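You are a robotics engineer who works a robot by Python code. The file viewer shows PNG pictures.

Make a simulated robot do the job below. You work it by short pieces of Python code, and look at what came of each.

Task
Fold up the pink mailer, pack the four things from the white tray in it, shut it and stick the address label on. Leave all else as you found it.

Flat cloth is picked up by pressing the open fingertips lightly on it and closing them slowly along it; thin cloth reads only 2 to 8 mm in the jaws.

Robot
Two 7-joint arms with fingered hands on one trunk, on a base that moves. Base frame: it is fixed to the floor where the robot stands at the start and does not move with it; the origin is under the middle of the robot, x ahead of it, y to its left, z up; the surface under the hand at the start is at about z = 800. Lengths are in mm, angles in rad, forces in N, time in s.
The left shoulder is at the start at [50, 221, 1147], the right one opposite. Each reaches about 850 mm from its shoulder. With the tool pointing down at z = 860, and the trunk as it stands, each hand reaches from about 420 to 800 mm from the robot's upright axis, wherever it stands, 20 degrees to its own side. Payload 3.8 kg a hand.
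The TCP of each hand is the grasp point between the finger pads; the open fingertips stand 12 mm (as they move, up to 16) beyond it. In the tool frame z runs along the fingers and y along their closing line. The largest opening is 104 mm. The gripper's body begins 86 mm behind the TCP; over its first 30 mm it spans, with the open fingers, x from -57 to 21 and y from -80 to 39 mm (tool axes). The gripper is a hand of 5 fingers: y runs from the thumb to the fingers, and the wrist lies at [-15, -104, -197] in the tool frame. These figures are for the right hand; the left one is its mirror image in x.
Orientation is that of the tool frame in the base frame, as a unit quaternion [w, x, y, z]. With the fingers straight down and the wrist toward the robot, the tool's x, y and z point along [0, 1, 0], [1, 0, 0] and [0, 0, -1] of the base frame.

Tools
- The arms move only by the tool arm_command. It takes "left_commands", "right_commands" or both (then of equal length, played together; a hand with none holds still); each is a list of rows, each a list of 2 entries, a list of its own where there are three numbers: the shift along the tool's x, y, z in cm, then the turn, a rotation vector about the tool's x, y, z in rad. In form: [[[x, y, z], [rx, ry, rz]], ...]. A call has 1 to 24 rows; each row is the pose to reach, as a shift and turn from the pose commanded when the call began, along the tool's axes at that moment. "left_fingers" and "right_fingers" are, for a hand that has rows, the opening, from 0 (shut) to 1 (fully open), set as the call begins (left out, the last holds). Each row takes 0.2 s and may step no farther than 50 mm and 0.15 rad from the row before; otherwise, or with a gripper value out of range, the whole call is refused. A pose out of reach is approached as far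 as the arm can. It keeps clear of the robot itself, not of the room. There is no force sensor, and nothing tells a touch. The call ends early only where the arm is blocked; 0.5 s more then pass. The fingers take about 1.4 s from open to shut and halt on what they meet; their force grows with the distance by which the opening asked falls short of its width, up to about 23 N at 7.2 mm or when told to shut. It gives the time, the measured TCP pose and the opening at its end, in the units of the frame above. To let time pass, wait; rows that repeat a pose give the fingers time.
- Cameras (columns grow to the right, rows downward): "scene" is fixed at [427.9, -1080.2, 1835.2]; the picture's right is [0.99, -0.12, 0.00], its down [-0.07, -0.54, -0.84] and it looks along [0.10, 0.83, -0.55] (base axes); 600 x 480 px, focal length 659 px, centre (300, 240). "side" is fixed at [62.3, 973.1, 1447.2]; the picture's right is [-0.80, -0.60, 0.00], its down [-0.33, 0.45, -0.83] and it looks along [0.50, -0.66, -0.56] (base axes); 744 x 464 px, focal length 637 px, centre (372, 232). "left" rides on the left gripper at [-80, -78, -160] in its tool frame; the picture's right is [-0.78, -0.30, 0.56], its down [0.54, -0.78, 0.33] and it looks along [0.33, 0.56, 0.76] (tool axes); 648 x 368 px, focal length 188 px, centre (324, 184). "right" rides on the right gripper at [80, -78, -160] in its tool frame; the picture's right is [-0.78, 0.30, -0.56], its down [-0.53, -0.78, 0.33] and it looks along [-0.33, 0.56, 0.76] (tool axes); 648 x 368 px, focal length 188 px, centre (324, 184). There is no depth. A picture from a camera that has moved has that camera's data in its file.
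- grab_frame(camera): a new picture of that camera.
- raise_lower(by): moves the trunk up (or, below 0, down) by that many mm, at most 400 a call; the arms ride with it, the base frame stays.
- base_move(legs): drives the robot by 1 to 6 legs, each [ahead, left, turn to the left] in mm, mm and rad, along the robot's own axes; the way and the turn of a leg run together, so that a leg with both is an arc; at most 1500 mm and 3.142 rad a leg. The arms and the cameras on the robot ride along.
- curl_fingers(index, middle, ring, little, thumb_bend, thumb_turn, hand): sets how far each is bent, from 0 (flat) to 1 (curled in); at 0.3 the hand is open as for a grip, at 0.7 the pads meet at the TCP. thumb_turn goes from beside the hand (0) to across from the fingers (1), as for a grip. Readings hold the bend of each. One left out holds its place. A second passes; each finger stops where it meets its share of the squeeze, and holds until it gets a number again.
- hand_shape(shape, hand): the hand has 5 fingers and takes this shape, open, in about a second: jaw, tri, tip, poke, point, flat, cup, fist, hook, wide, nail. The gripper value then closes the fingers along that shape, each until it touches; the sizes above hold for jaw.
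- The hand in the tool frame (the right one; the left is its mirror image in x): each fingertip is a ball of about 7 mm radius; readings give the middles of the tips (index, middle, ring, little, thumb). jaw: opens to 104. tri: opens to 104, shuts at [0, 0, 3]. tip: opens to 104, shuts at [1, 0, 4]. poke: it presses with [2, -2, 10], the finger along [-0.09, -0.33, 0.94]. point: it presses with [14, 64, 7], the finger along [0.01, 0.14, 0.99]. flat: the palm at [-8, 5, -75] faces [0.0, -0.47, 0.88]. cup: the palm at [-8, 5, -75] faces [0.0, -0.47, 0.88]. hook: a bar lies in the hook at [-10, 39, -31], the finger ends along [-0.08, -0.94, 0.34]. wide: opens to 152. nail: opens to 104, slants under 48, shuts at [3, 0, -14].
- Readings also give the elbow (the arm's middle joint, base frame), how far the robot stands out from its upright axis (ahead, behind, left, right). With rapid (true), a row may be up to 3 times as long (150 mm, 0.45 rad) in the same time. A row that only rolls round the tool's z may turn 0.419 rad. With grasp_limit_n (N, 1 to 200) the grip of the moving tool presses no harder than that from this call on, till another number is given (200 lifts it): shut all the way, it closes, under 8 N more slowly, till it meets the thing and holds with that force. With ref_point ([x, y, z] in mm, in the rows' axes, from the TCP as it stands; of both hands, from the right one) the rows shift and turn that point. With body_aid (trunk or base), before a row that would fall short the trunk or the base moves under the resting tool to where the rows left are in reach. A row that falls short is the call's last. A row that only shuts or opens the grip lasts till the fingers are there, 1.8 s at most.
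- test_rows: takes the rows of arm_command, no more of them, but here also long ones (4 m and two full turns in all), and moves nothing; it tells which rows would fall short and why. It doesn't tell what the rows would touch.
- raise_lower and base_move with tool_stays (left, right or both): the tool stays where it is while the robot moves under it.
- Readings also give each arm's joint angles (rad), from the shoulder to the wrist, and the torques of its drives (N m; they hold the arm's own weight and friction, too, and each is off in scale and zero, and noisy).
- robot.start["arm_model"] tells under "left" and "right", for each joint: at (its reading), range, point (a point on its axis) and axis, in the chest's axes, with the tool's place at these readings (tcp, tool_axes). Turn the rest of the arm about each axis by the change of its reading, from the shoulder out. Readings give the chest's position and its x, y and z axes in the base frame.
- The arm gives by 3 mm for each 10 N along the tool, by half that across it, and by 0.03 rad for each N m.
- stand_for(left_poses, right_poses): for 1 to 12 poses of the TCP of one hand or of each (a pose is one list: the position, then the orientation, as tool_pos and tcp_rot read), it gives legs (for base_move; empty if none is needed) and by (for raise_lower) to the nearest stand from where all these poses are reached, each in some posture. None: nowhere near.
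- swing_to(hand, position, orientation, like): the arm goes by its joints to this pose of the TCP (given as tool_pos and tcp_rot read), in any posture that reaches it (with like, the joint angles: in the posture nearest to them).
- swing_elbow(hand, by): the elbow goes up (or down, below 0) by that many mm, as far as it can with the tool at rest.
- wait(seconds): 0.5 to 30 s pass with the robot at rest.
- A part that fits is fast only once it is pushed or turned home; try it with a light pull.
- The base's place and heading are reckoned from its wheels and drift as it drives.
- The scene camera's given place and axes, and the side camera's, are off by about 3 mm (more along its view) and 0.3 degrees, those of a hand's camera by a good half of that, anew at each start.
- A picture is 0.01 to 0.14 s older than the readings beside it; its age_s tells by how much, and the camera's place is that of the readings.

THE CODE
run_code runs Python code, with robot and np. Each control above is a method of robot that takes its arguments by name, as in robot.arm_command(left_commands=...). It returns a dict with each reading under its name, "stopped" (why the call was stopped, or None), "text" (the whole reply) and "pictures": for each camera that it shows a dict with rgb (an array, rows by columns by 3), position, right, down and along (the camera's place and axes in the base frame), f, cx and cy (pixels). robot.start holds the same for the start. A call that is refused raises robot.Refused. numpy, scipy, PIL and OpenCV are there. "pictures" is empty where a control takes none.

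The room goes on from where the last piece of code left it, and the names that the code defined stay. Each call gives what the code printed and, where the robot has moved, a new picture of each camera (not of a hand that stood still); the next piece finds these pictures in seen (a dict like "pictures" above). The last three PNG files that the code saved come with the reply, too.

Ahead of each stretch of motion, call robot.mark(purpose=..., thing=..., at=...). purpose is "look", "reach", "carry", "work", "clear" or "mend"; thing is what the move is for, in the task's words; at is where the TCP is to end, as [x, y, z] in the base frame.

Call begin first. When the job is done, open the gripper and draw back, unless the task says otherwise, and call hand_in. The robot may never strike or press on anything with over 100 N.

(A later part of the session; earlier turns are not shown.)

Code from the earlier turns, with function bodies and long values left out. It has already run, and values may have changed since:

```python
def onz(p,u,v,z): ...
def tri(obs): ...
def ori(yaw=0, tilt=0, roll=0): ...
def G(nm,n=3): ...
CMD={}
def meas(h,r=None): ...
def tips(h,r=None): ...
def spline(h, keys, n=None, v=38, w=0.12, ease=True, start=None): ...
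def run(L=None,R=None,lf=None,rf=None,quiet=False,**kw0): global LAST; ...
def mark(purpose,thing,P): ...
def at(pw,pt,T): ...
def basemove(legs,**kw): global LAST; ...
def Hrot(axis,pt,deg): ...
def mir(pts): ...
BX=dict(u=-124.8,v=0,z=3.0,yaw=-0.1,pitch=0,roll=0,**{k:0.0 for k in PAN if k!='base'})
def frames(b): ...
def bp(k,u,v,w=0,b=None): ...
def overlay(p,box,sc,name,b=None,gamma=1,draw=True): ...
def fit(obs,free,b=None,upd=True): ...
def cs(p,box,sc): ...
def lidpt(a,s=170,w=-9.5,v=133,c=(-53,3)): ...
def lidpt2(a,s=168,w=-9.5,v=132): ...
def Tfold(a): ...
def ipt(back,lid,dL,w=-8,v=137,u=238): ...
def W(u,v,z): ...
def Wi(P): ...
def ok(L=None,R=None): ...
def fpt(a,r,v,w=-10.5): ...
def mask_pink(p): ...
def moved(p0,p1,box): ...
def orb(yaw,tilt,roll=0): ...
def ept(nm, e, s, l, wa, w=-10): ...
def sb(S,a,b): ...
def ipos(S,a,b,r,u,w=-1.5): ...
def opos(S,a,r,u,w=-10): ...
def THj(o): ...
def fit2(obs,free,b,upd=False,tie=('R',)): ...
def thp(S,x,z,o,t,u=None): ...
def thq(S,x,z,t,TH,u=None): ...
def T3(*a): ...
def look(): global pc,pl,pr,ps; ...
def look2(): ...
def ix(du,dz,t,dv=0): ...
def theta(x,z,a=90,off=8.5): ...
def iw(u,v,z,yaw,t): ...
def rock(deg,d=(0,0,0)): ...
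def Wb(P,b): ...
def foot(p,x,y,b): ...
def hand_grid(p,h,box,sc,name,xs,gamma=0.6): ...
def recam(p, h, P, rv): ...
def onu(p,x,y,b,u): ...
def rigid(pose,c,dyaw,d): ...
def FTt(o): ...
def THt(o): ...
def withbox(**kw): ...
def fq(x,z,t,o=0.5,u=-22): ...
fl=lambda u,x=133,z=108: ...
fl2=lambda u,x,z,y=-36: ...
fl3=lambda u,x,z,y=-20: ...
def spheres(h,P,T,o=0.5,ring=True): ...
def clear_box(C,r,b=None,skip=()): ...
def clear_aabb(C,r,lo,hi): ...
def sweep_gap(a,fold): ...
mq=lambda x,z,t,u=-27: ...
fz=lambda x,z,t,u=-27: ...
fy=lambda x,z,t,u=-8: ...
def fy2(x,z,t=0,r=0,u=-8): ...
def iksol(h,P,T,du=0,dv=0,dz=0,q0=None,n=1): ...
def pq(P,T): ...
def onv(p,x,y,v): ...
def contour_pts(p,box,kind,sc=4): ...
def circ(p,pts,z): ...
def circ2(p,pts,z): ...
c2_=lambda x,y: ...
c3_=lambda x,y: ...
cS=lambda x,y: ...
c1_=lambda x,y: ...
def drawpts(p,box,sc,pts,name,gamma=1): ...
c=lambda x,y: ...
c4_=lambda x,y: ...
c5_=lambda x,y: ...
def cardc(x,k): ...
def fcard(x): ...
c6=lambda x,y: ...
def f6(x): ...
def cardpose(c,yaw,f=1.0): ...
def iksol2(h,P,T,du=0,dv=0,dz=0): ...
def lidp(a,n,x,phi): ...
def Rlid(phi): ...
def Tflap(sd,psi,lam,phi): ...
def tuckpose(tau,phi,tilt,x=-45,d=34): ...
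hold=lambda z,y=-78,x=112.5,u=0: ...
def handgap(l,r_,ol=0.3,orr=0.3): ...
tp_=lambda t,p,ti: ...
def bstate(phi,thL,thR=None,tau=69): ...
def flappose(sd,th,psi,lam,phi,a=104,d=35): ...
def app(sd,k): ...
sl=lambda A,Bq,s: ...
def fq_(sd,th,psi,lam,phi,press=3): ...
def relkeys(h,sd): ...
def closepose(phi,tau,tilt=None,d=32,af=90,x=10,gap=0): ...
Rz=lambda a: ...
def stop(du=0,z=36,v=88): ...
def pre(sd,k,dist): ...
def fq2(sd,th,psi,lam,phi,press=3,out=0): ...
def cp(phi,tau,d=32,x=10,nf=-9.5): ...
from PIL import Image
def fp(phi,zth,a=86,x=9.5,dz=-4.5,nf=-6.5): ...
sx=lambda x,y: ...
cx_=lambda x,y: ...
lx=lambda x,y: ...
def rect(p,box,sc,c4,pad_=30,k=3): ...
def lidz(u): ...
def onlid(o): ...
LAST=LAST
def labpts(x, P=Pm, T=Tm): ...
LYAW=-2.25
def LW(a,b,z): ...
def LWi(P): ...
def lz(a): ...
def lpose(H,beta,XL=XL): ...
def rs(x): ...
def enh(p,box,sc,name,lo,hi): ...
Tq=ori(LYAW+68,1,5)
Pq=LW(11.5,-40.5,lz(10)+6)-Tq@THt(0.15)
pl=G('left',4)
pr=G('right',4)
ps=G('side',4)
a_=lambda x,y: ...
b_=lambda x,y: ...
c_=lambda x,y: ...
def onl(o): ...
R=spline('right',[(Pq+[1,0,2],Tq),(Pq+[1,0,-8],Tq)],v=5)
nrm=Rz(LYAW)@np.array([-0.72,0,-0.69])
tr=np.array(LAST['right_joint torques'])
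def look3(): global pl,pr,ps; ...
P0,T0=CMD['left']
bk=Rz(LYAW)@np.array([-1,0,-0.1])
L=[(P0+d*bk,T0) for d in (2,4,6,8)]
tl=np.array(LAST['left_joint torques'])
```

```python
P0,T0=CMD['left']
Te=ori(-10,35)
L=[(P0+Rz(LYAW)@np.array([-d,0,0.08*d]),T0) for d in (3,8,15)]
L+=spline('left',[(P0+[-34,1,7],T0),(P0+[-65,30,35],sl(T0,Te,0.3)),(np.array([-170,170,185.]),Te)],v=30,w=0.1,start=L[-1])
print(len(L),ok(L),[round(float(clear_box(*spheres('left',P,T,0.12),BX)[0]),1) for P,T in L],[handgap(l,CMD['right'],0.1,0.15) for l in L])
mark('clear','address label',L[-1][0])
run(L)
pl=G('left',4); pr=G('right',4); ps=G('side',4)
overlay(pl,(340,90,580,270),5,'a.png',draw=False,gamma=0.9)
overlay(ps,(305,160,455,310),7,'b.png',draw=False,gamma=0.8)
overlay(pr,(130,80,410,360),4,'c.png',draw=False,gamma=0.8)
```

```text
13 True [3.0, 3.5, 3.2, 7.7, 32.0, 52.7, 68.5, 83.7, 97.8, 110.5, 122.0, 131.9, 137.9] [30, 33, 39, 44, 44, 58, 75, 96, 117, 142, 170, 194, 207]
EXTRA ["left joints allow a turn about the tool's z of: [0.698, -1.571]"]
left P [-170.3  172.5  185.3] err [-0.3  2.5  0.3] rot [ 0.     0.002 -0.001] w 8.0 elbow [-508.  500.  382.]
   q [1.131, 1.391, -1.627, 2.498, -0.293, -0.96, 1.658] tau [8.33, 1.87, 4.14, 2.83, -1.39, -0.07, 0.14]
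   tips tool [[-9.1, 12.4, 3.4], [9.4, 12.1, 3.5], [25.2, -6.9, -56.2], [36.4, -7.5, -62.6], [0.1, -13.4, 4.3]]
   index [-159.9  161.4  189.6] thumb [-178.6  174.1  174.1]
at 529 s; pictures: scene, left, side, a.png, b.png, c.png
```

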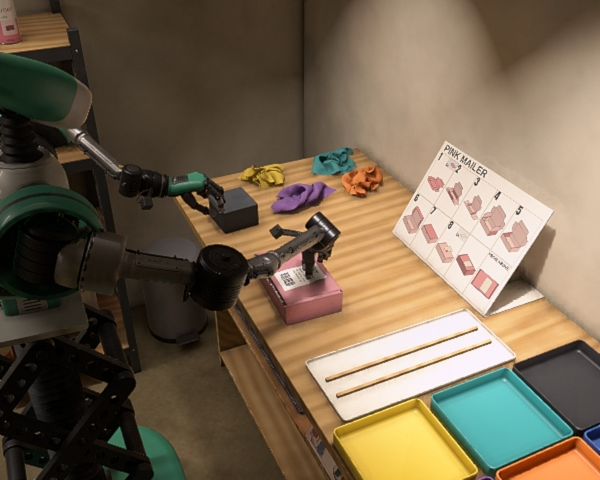

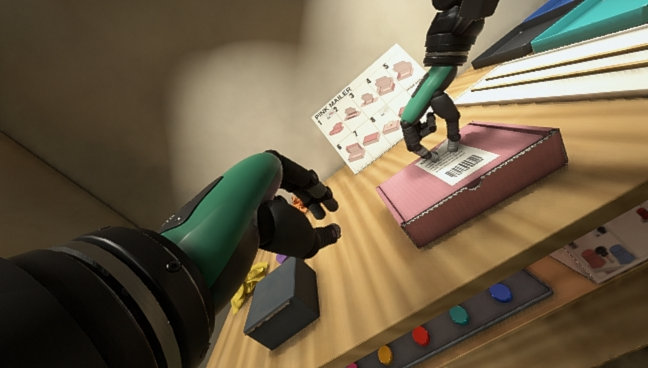

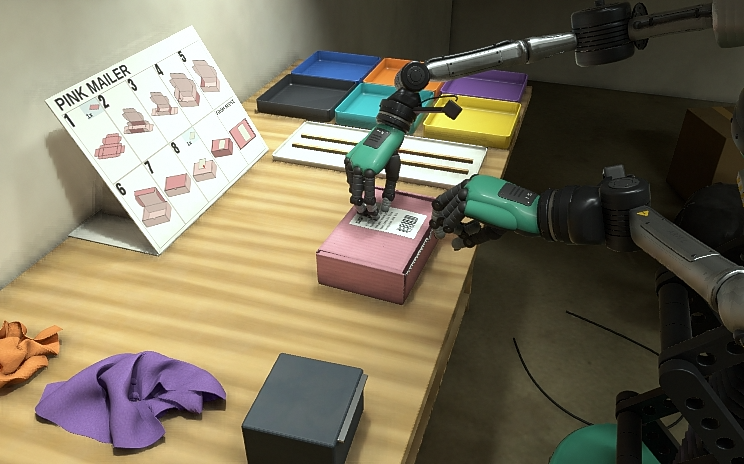

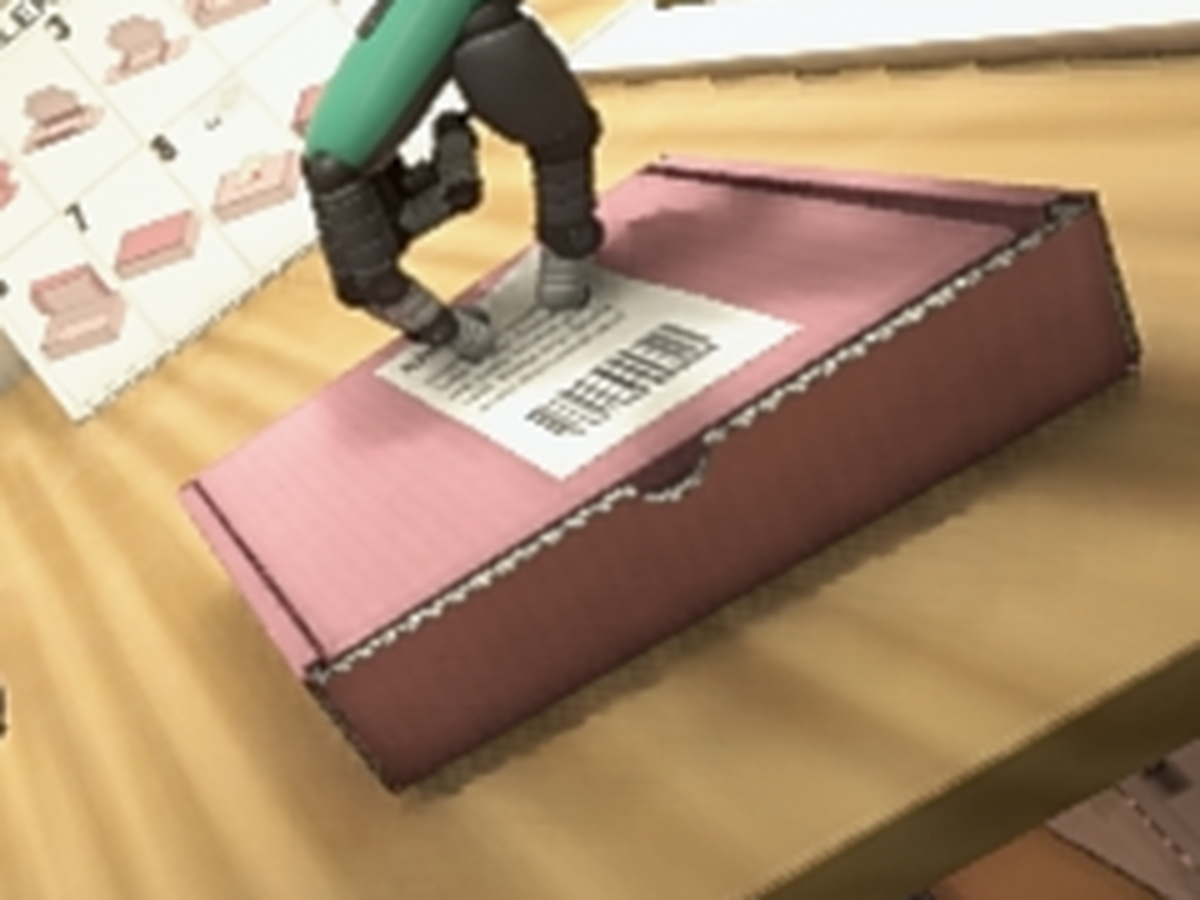

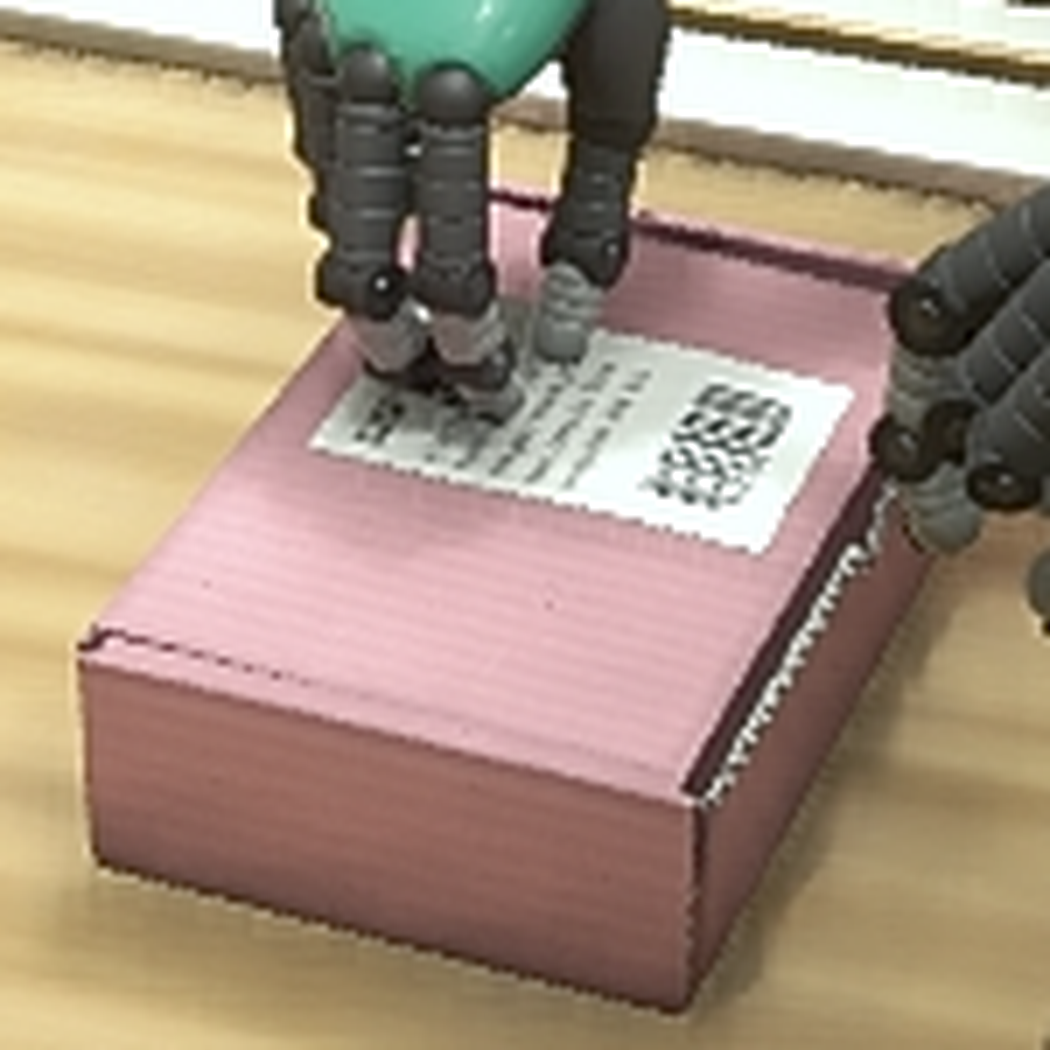

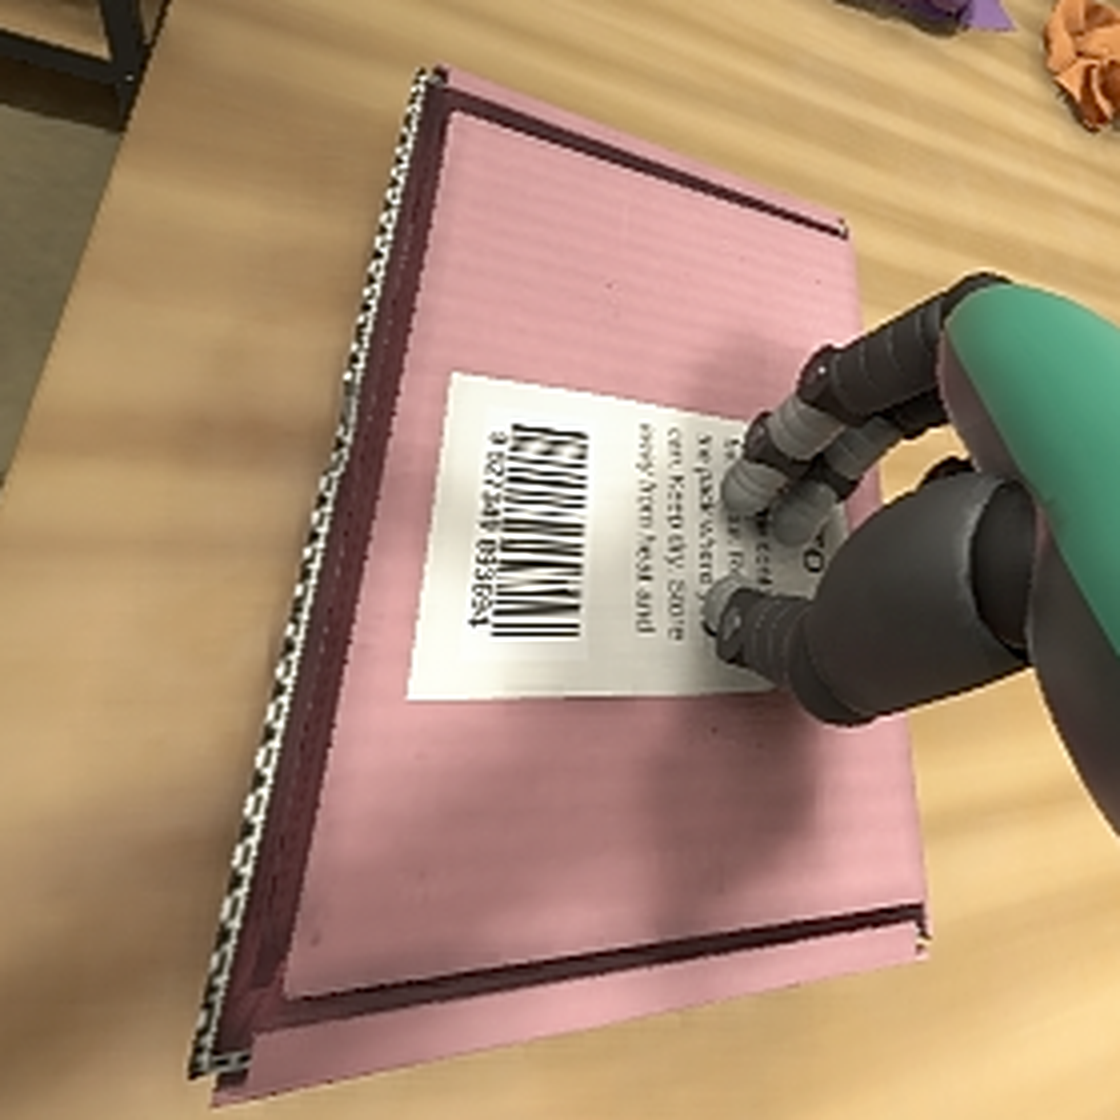

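```python
Tz=ori(LYAW+68,0.5,0)
def tp(a,h): return (LW(a+1.5,-21,71+(a-17)*5/138+h),Tz)
P0,T0=CMD['right']
R=spline('right',[(P0+[0,0,15],T0),tp(27,13),tp(32,4),tp(32,-7.5)],v=8,w=0.05)
R+=[R[-1]]*2
R2=spline('right',[tp(32,7),tp(18,17),tp(-30,17),tp(-43,6),tp(-43,-7.5)],v=12,start=R[-1])
R2+=[R2[-1]]*1
print(len(R),len(R2),ok(None,R+R2))
mark('work','address label',R[-1][0])
run(None,R,rf=0.3)
print([np.round(LWi(t),1) for t in tips('right')[[0,1,4]]])
mark('work','address label',R2[-1][0])
run(None,R2)
print([np.round(LWi(t),1) for t in tips('right')[[0,1,4]]])
pl=G('left',4); pr=G('right',4); ps=G('side',4)
overlay(pl,(340,90,580,270),5,'a.png',draw=False,gamma=0.9)
overlay(ps,(305,160,455,310),7,'b.png',draw=False,gamma=0.8)
```

```text
10 12 True
EXTRA ["right joints allow a turn about the tool's z of: [2.269, -0.349]"]
right P [  7.9 -22.   72.9] err [-2.1  1.7  8.9] rot [-0.001 -0.006  0.001] w 33.0 elbow [-306. -278.  332.]
   q [1.29, 0.291, -1.395, 0.883, 1.696, -0.881, -0.75] tau [15.25, 1.21, 3.81, 1.29, -0.18, 0.16, 0.08]
   tips tool [[8.5, 21.7, 3.4], [-9.5, 21.4, 3.1], [-24.7, -6.1, -56.1], [-35.8, -8.2, -61.7], [-0.2, -23.8, 3.6]]
   index [ 9.1  1.3 69.7] thumb [ -1.6 -43.8  69.1]
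[array([31.6,  3.9, 69.7]), array([48.2, -3.1, 70.1]), array([ 22.6, -41.5,  69.1])]
EXTRA ["right joints allow a turn about the tool's z of: [2.793, -1.047]"]
right P [-65.6 -19.   70.7] err [-0.7  1.8  9.4] rot [-0.003 -0.007 -0.001] w 30.5 elbow [-326. -345.  330.]
   q [1.272, 0.532, -1.491, 1.377, 1.524, -0.785, -0.412] tau [11.7, 0.59, 3.14, 0.62, -0.19, -0.04, 0.12]
   tips tool [[7.9, 22.1, 4.4], [-9.1, 22.1, 4.5], [-24.7, -6.1, -56.1], [-35.8, -8.2, -61.7], [-0.5, -23.4, 1.9]]
   index [-63.6   4.4  66.4] thumb [-74.7 -40.5  68.6]
[array([-41.2,   4.2,  66.4]), array([-25.5,  -2.2,  66.5]), array([-50.6, -41.1,  68.6])]
at 534 s; pictures: scene, right, side, a.png, b.png
```

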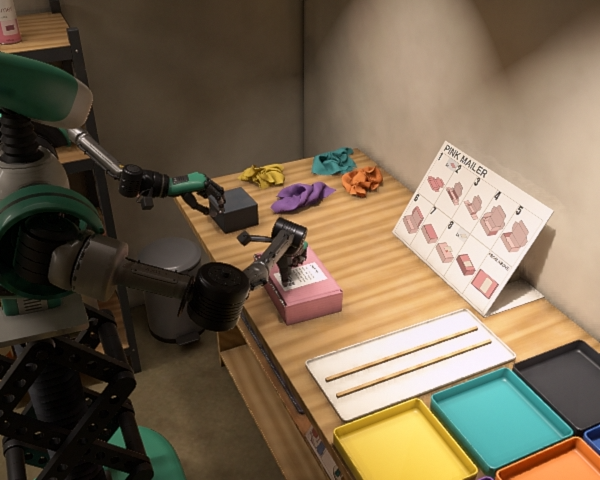

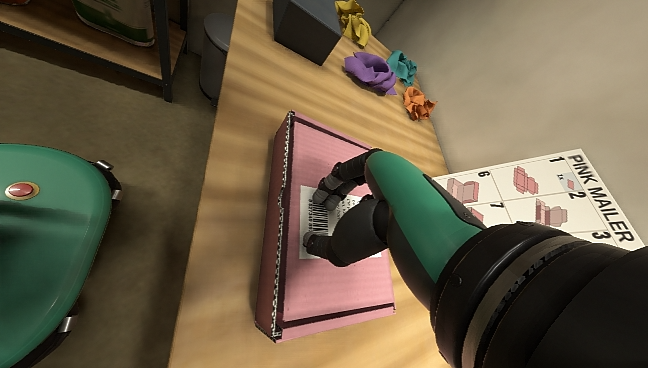

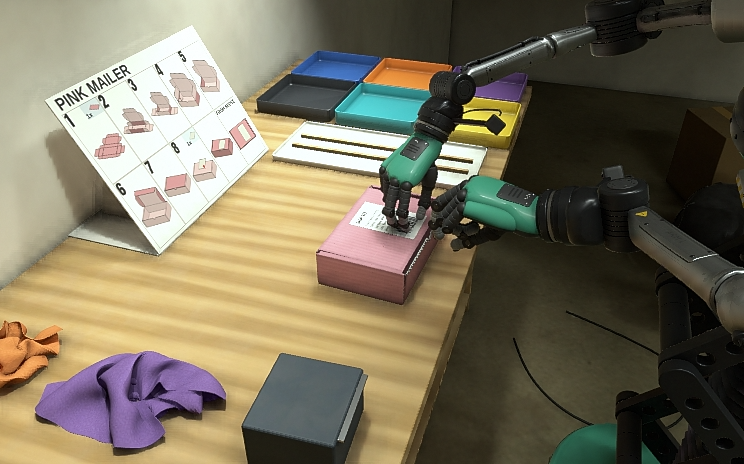

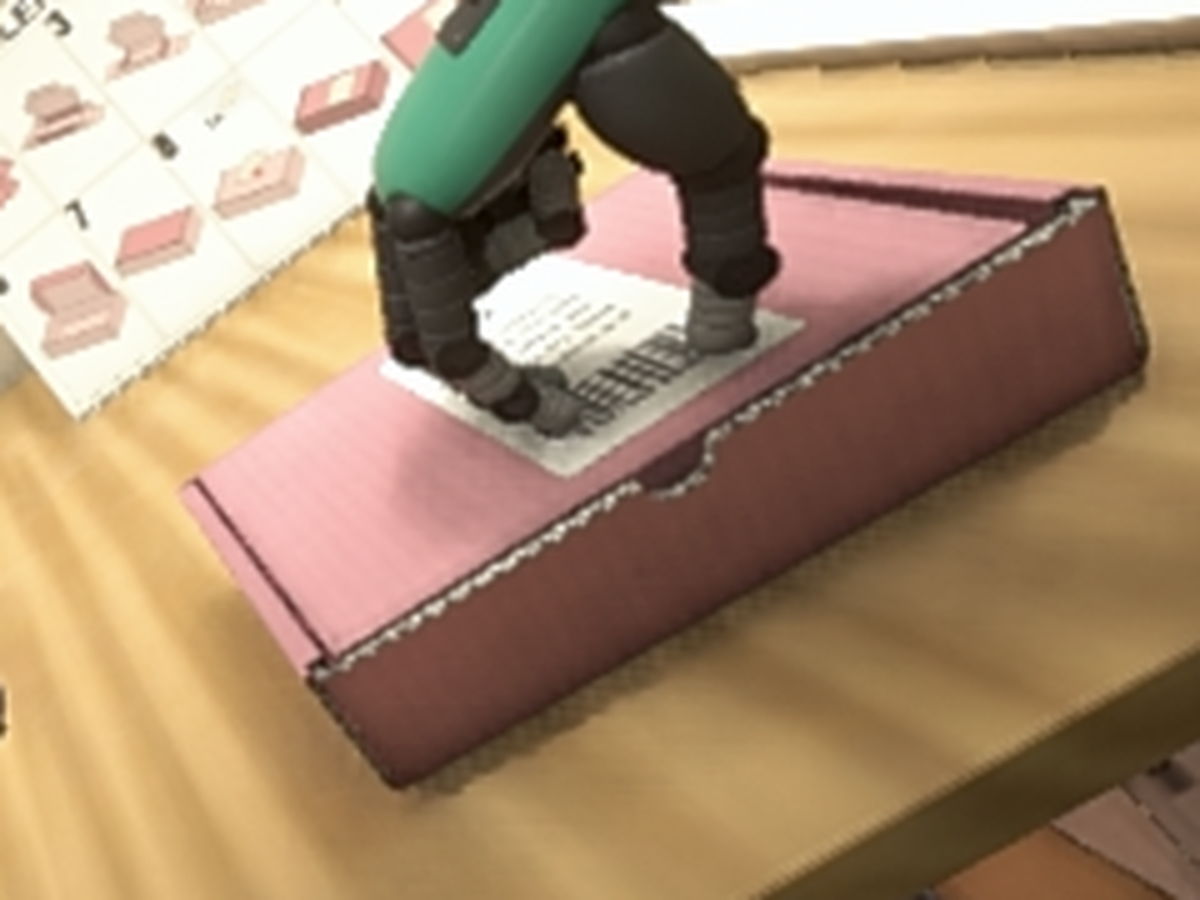

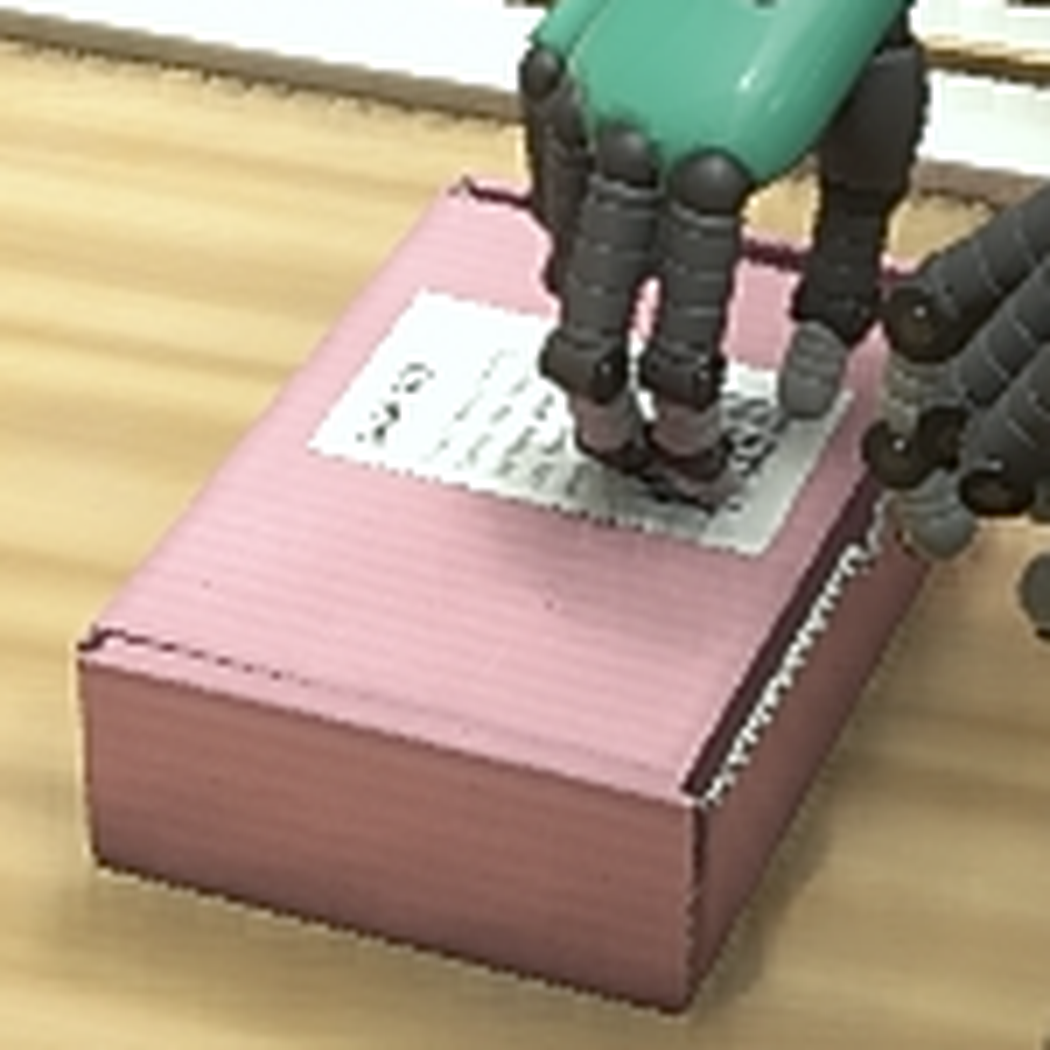

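```python
P0,T0=CMD['right']
Tp=ori(35,10)
R=[(P0+[0,0,22],T0)]
R+=spline('right',[(P0+[-8,-20,65],sl(T0,Tp,0.2)),(np.array([-150,-180,215.]),Tp)],v=32,start=R[-1])
Pl,Tl=CMD['left']
L=spline('left',[(Pl+[-5,45,35],Tl)],n=len(R))
print(len(R),ok(L,R))
mark('clear','pink mailer',R[-1][0])
run(L,R,lf=1,rf=1)
pl=G('left',4); pr=G('right',4); ps=G('side',4); pc=G('scene',4)
overlay(ps,(305,160,455,310),7,'a.png',draw=False,gamma=1.1)
overlay(pc,(245,235,365,335),9,'b.png',draw=False)
overlay(pr,(150,60,350,260),5,'c.png',draw=False)
```

```text
left hand would fall short: row 4, 5, 6, 7, 8, 9, 10 (row 4: joint 4 at its end (1 is at the shoulder); short by 7.0 mm and 0.0 rad; the last pose is in reach with the trunk moved by 50.0 mm; with body_aid the robot looks for a place from which the rows are in reach)
left fingertips at the last pose, as now bent (base frame): [[379.0, 406.0, 1023.0], [377.0, 424.0, 1023.0], [325.0, 433.0, 1061.0], [319.0, 444.0, 1066.0], [357.0, 412.0, 1009.0]]
right fingertips at the last pose, as now bent (base frame): [[517.0, 67.0, 1017.0], [531.0, 56.0, 1017.0], [520.0, 16.0, 1071.0], [527.0, 8.0, 1077.0], [497.0, 26.0, 1010.0]]
10 False
EXTRA ['left hand out of reach, approached as far as the arm can: row 4 (row 4: joint 4 at its end (1 is at the shoulder); short by 7.0 mm and 0.0 rad)', "left joints allow a turn about the tool's z of: [0.524, 0.0]", "right joints allow a turn about the tool's z of: [3.142, -2.618]"]
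left P [-170.9  185.9  192. ] err [  4.1 -29.1 -28. ] rot [0.001 0.005 0.   ] w 96.7 elbow [-521.  506.  394.]
   q [1.143, 1.454, -1.611, 2.51, -0.271, -0.908, 1.655] tau [7.85, 2.24, 4.07, 2.75, -1.45, 0.01, 0.15]
   tips tool [[-8.3, 58.1, 3.1], [9.1, 58.3, 3.3], [25.2, -6.9, -56.2], [36.4, -7.5, -62.6], [-0.2, -59.2, 2.1]]
   index [-123.5  169.2  222.5] thumb [-217.6  194.   156.6]
right P [-81.5 -54.4 145.7] err [ 68.5 125.6 -69.3] rot [-0.09   0.076  0.368] w 103.9 elbow [-354. -402.  364.]
   q [1.368, 0.759, -1.47, 1.695, 1.398, -0.806, -0.065] tau [17.48, 0.7, 11.5, 1.5, 0.12, 0.77, 0.17]
   tips tool [[9.1, 58.8, 2.4], [-7.5, 58.6, 4.3], [-24.7, -6.1, -56.1], [-35.8, -8.2, -61.7], [0.1, -59.1, 1.9]]
   index [-56.3  -0.5 146.6] thumb [-114.4 -103.3  140.4]
at 538 s; pictures: scene, right, left, side, a.png, b.png, c.png
```

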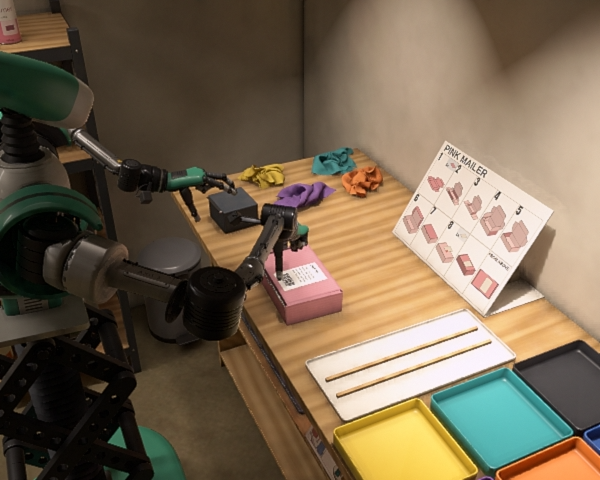

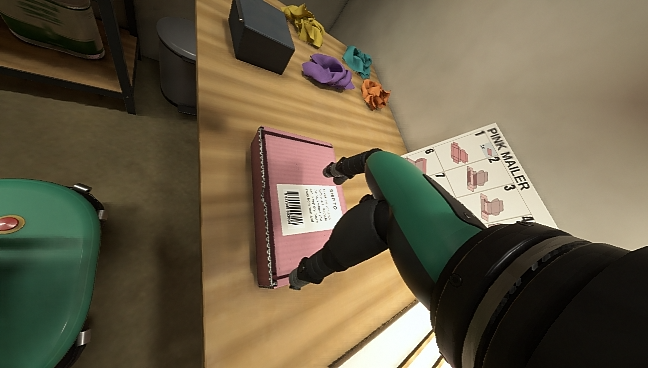

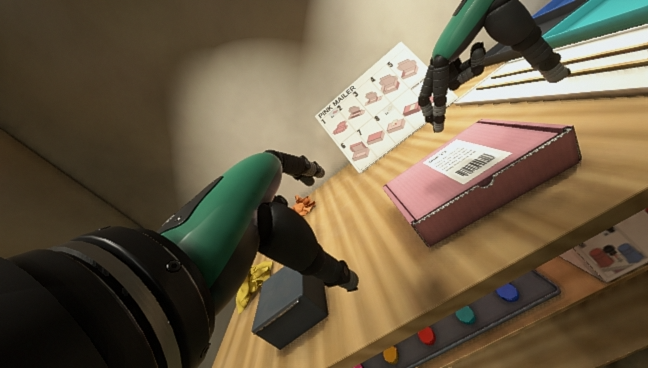

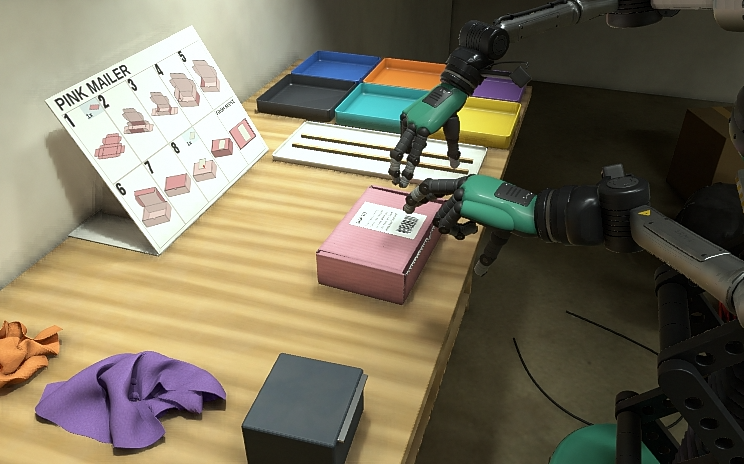

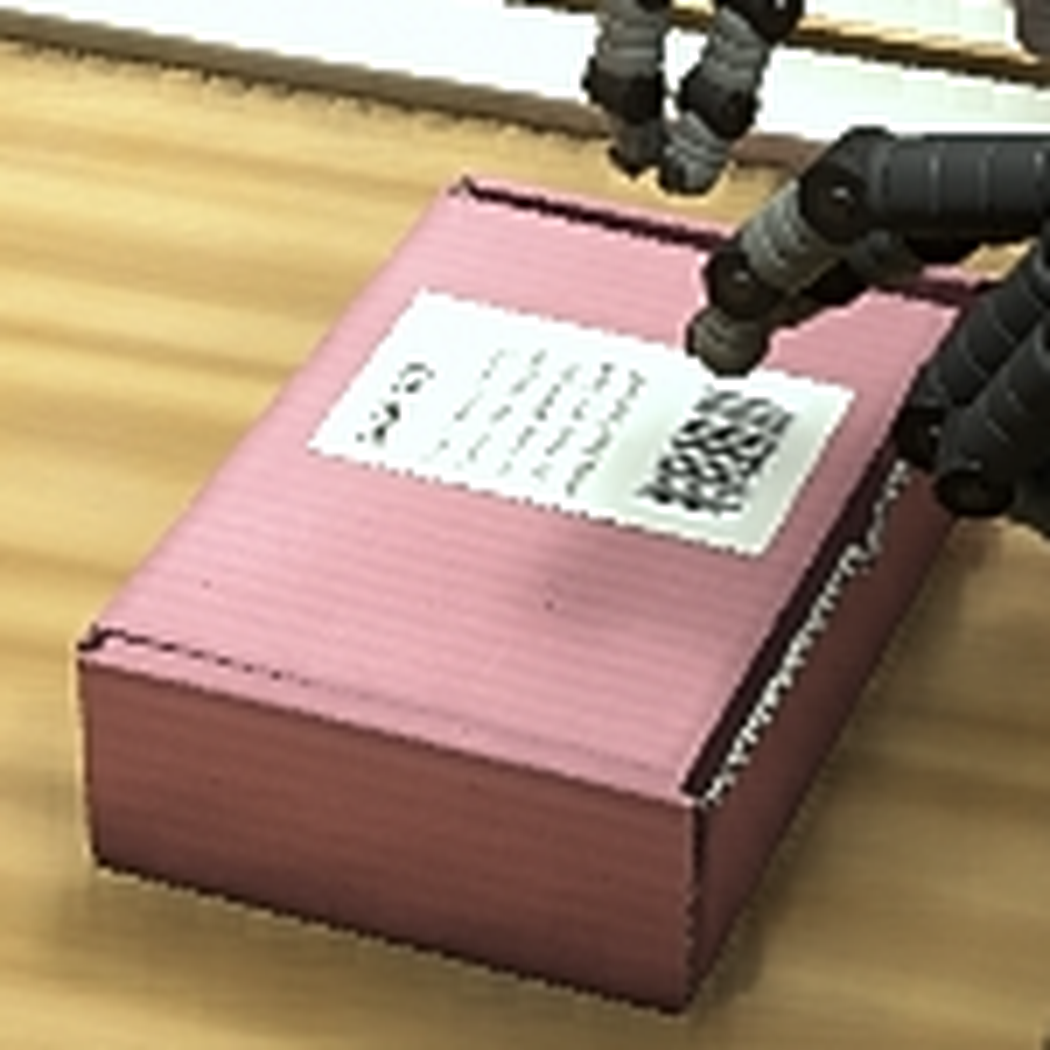

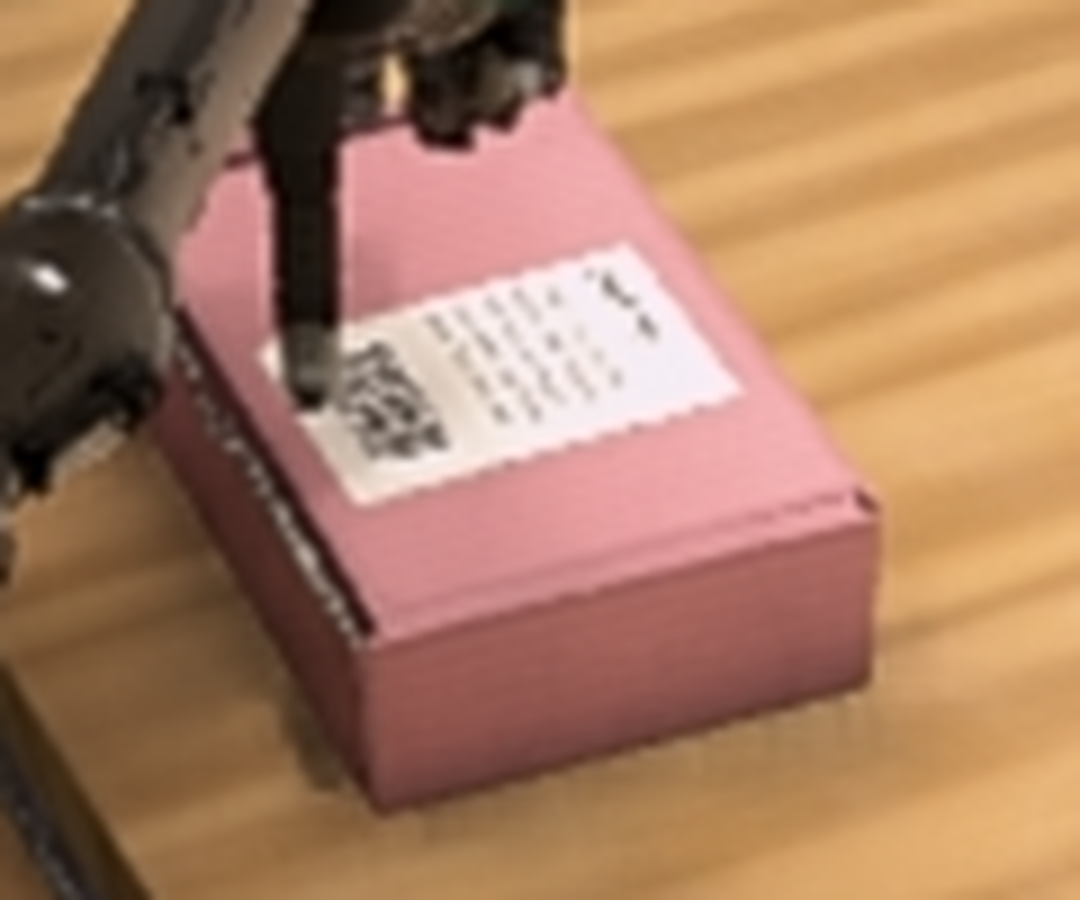

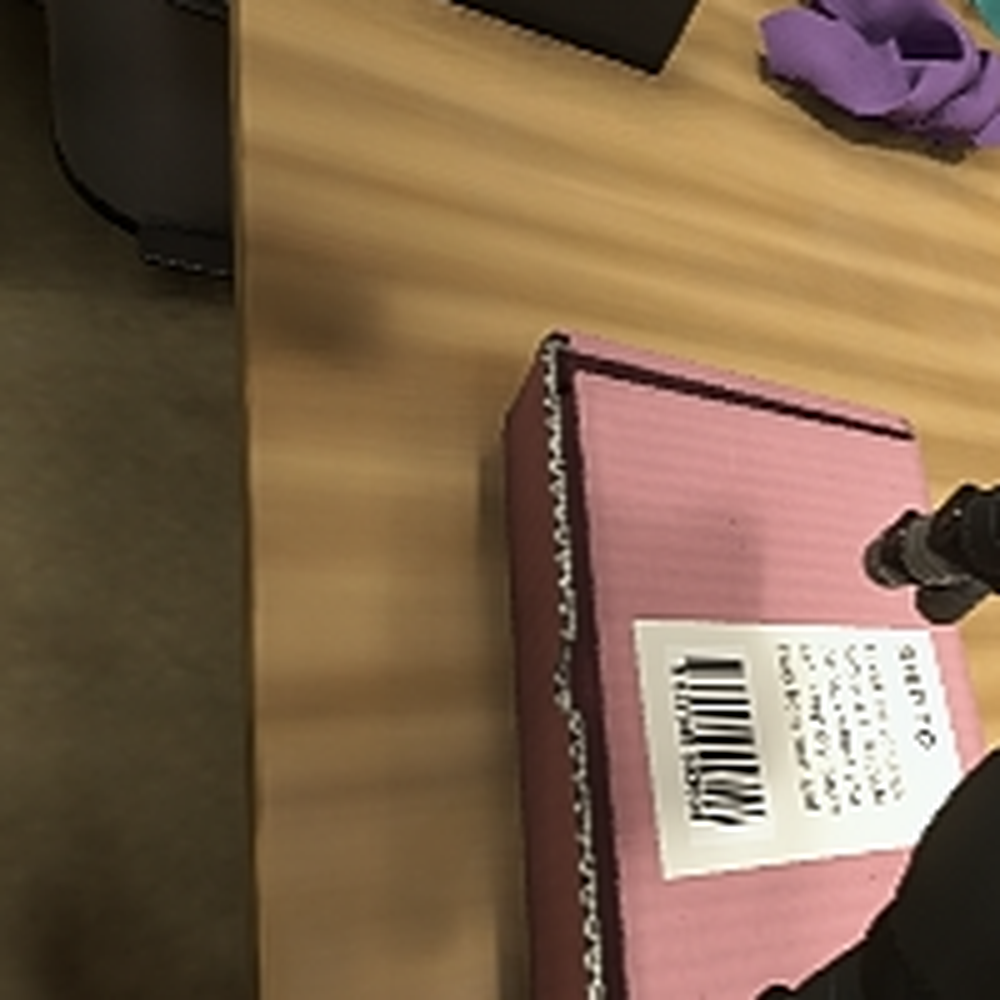

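```python
CMD['right']=R[3]; CMD['left']=meas('left')
print(R[3][0])
R=spline('right',[(np.array([-140,-180,215.]),Tp)],v=32)
good=ok(None,R); print(len(R),good)
if good:
    mark('clear','pink mailer',R[-1][0])
    run(None,R)
ps=G('side',4); pc=G('scene',4); pl=G('left',4); pr=G('right',4)
s0=robot.start['pictures']
Image.fromarray(np.vstack([s0['side']['rgb'],ps['rgb']])).resize((1116,1392),Image.LANCZOS).save('a.png')
Image.fromarray(np.hstack([s0['scene']['rgb'],pc['rgb']])).resize((1800,720),Image.LANCZOS).save('b.png')
overlay(pr,(170,40,350,220),6,'c.png',draw=False)
```

```text
[-79.55902559 -55.27094646 143.91990841]
7 True
EXTRA ["right joints allow a turn about the tool's z of: [2.443, -3.316]"]
right P [-142.6 -178.3  217.8] err [-2.6  1.7  2.8] rot [-0.002 -0.001 -0.   ] w 103.9 elbow [-479. -499.  400.]
   q [1.379, 1.326, -1.382, 2.197, 1.21, -0.77, 0.37] tau [11.79, 1.94, 10.71, 0.98, -0.17, 0.76, 0.25]
   tips tool [[9.1, 58.8, 2.4], [-9.3, 59.7, 4.3], [-24.7, -6.1, -56.1], [-35.8, -8.2, -61.7], [0.1, -59.1, 1.9]]
   index [-100.1 -137.4  225.6] thumb [-190.1 -211.5  205.7]
at 545 s; pictures: scene, right, side, a.png, b.png, c.png
```

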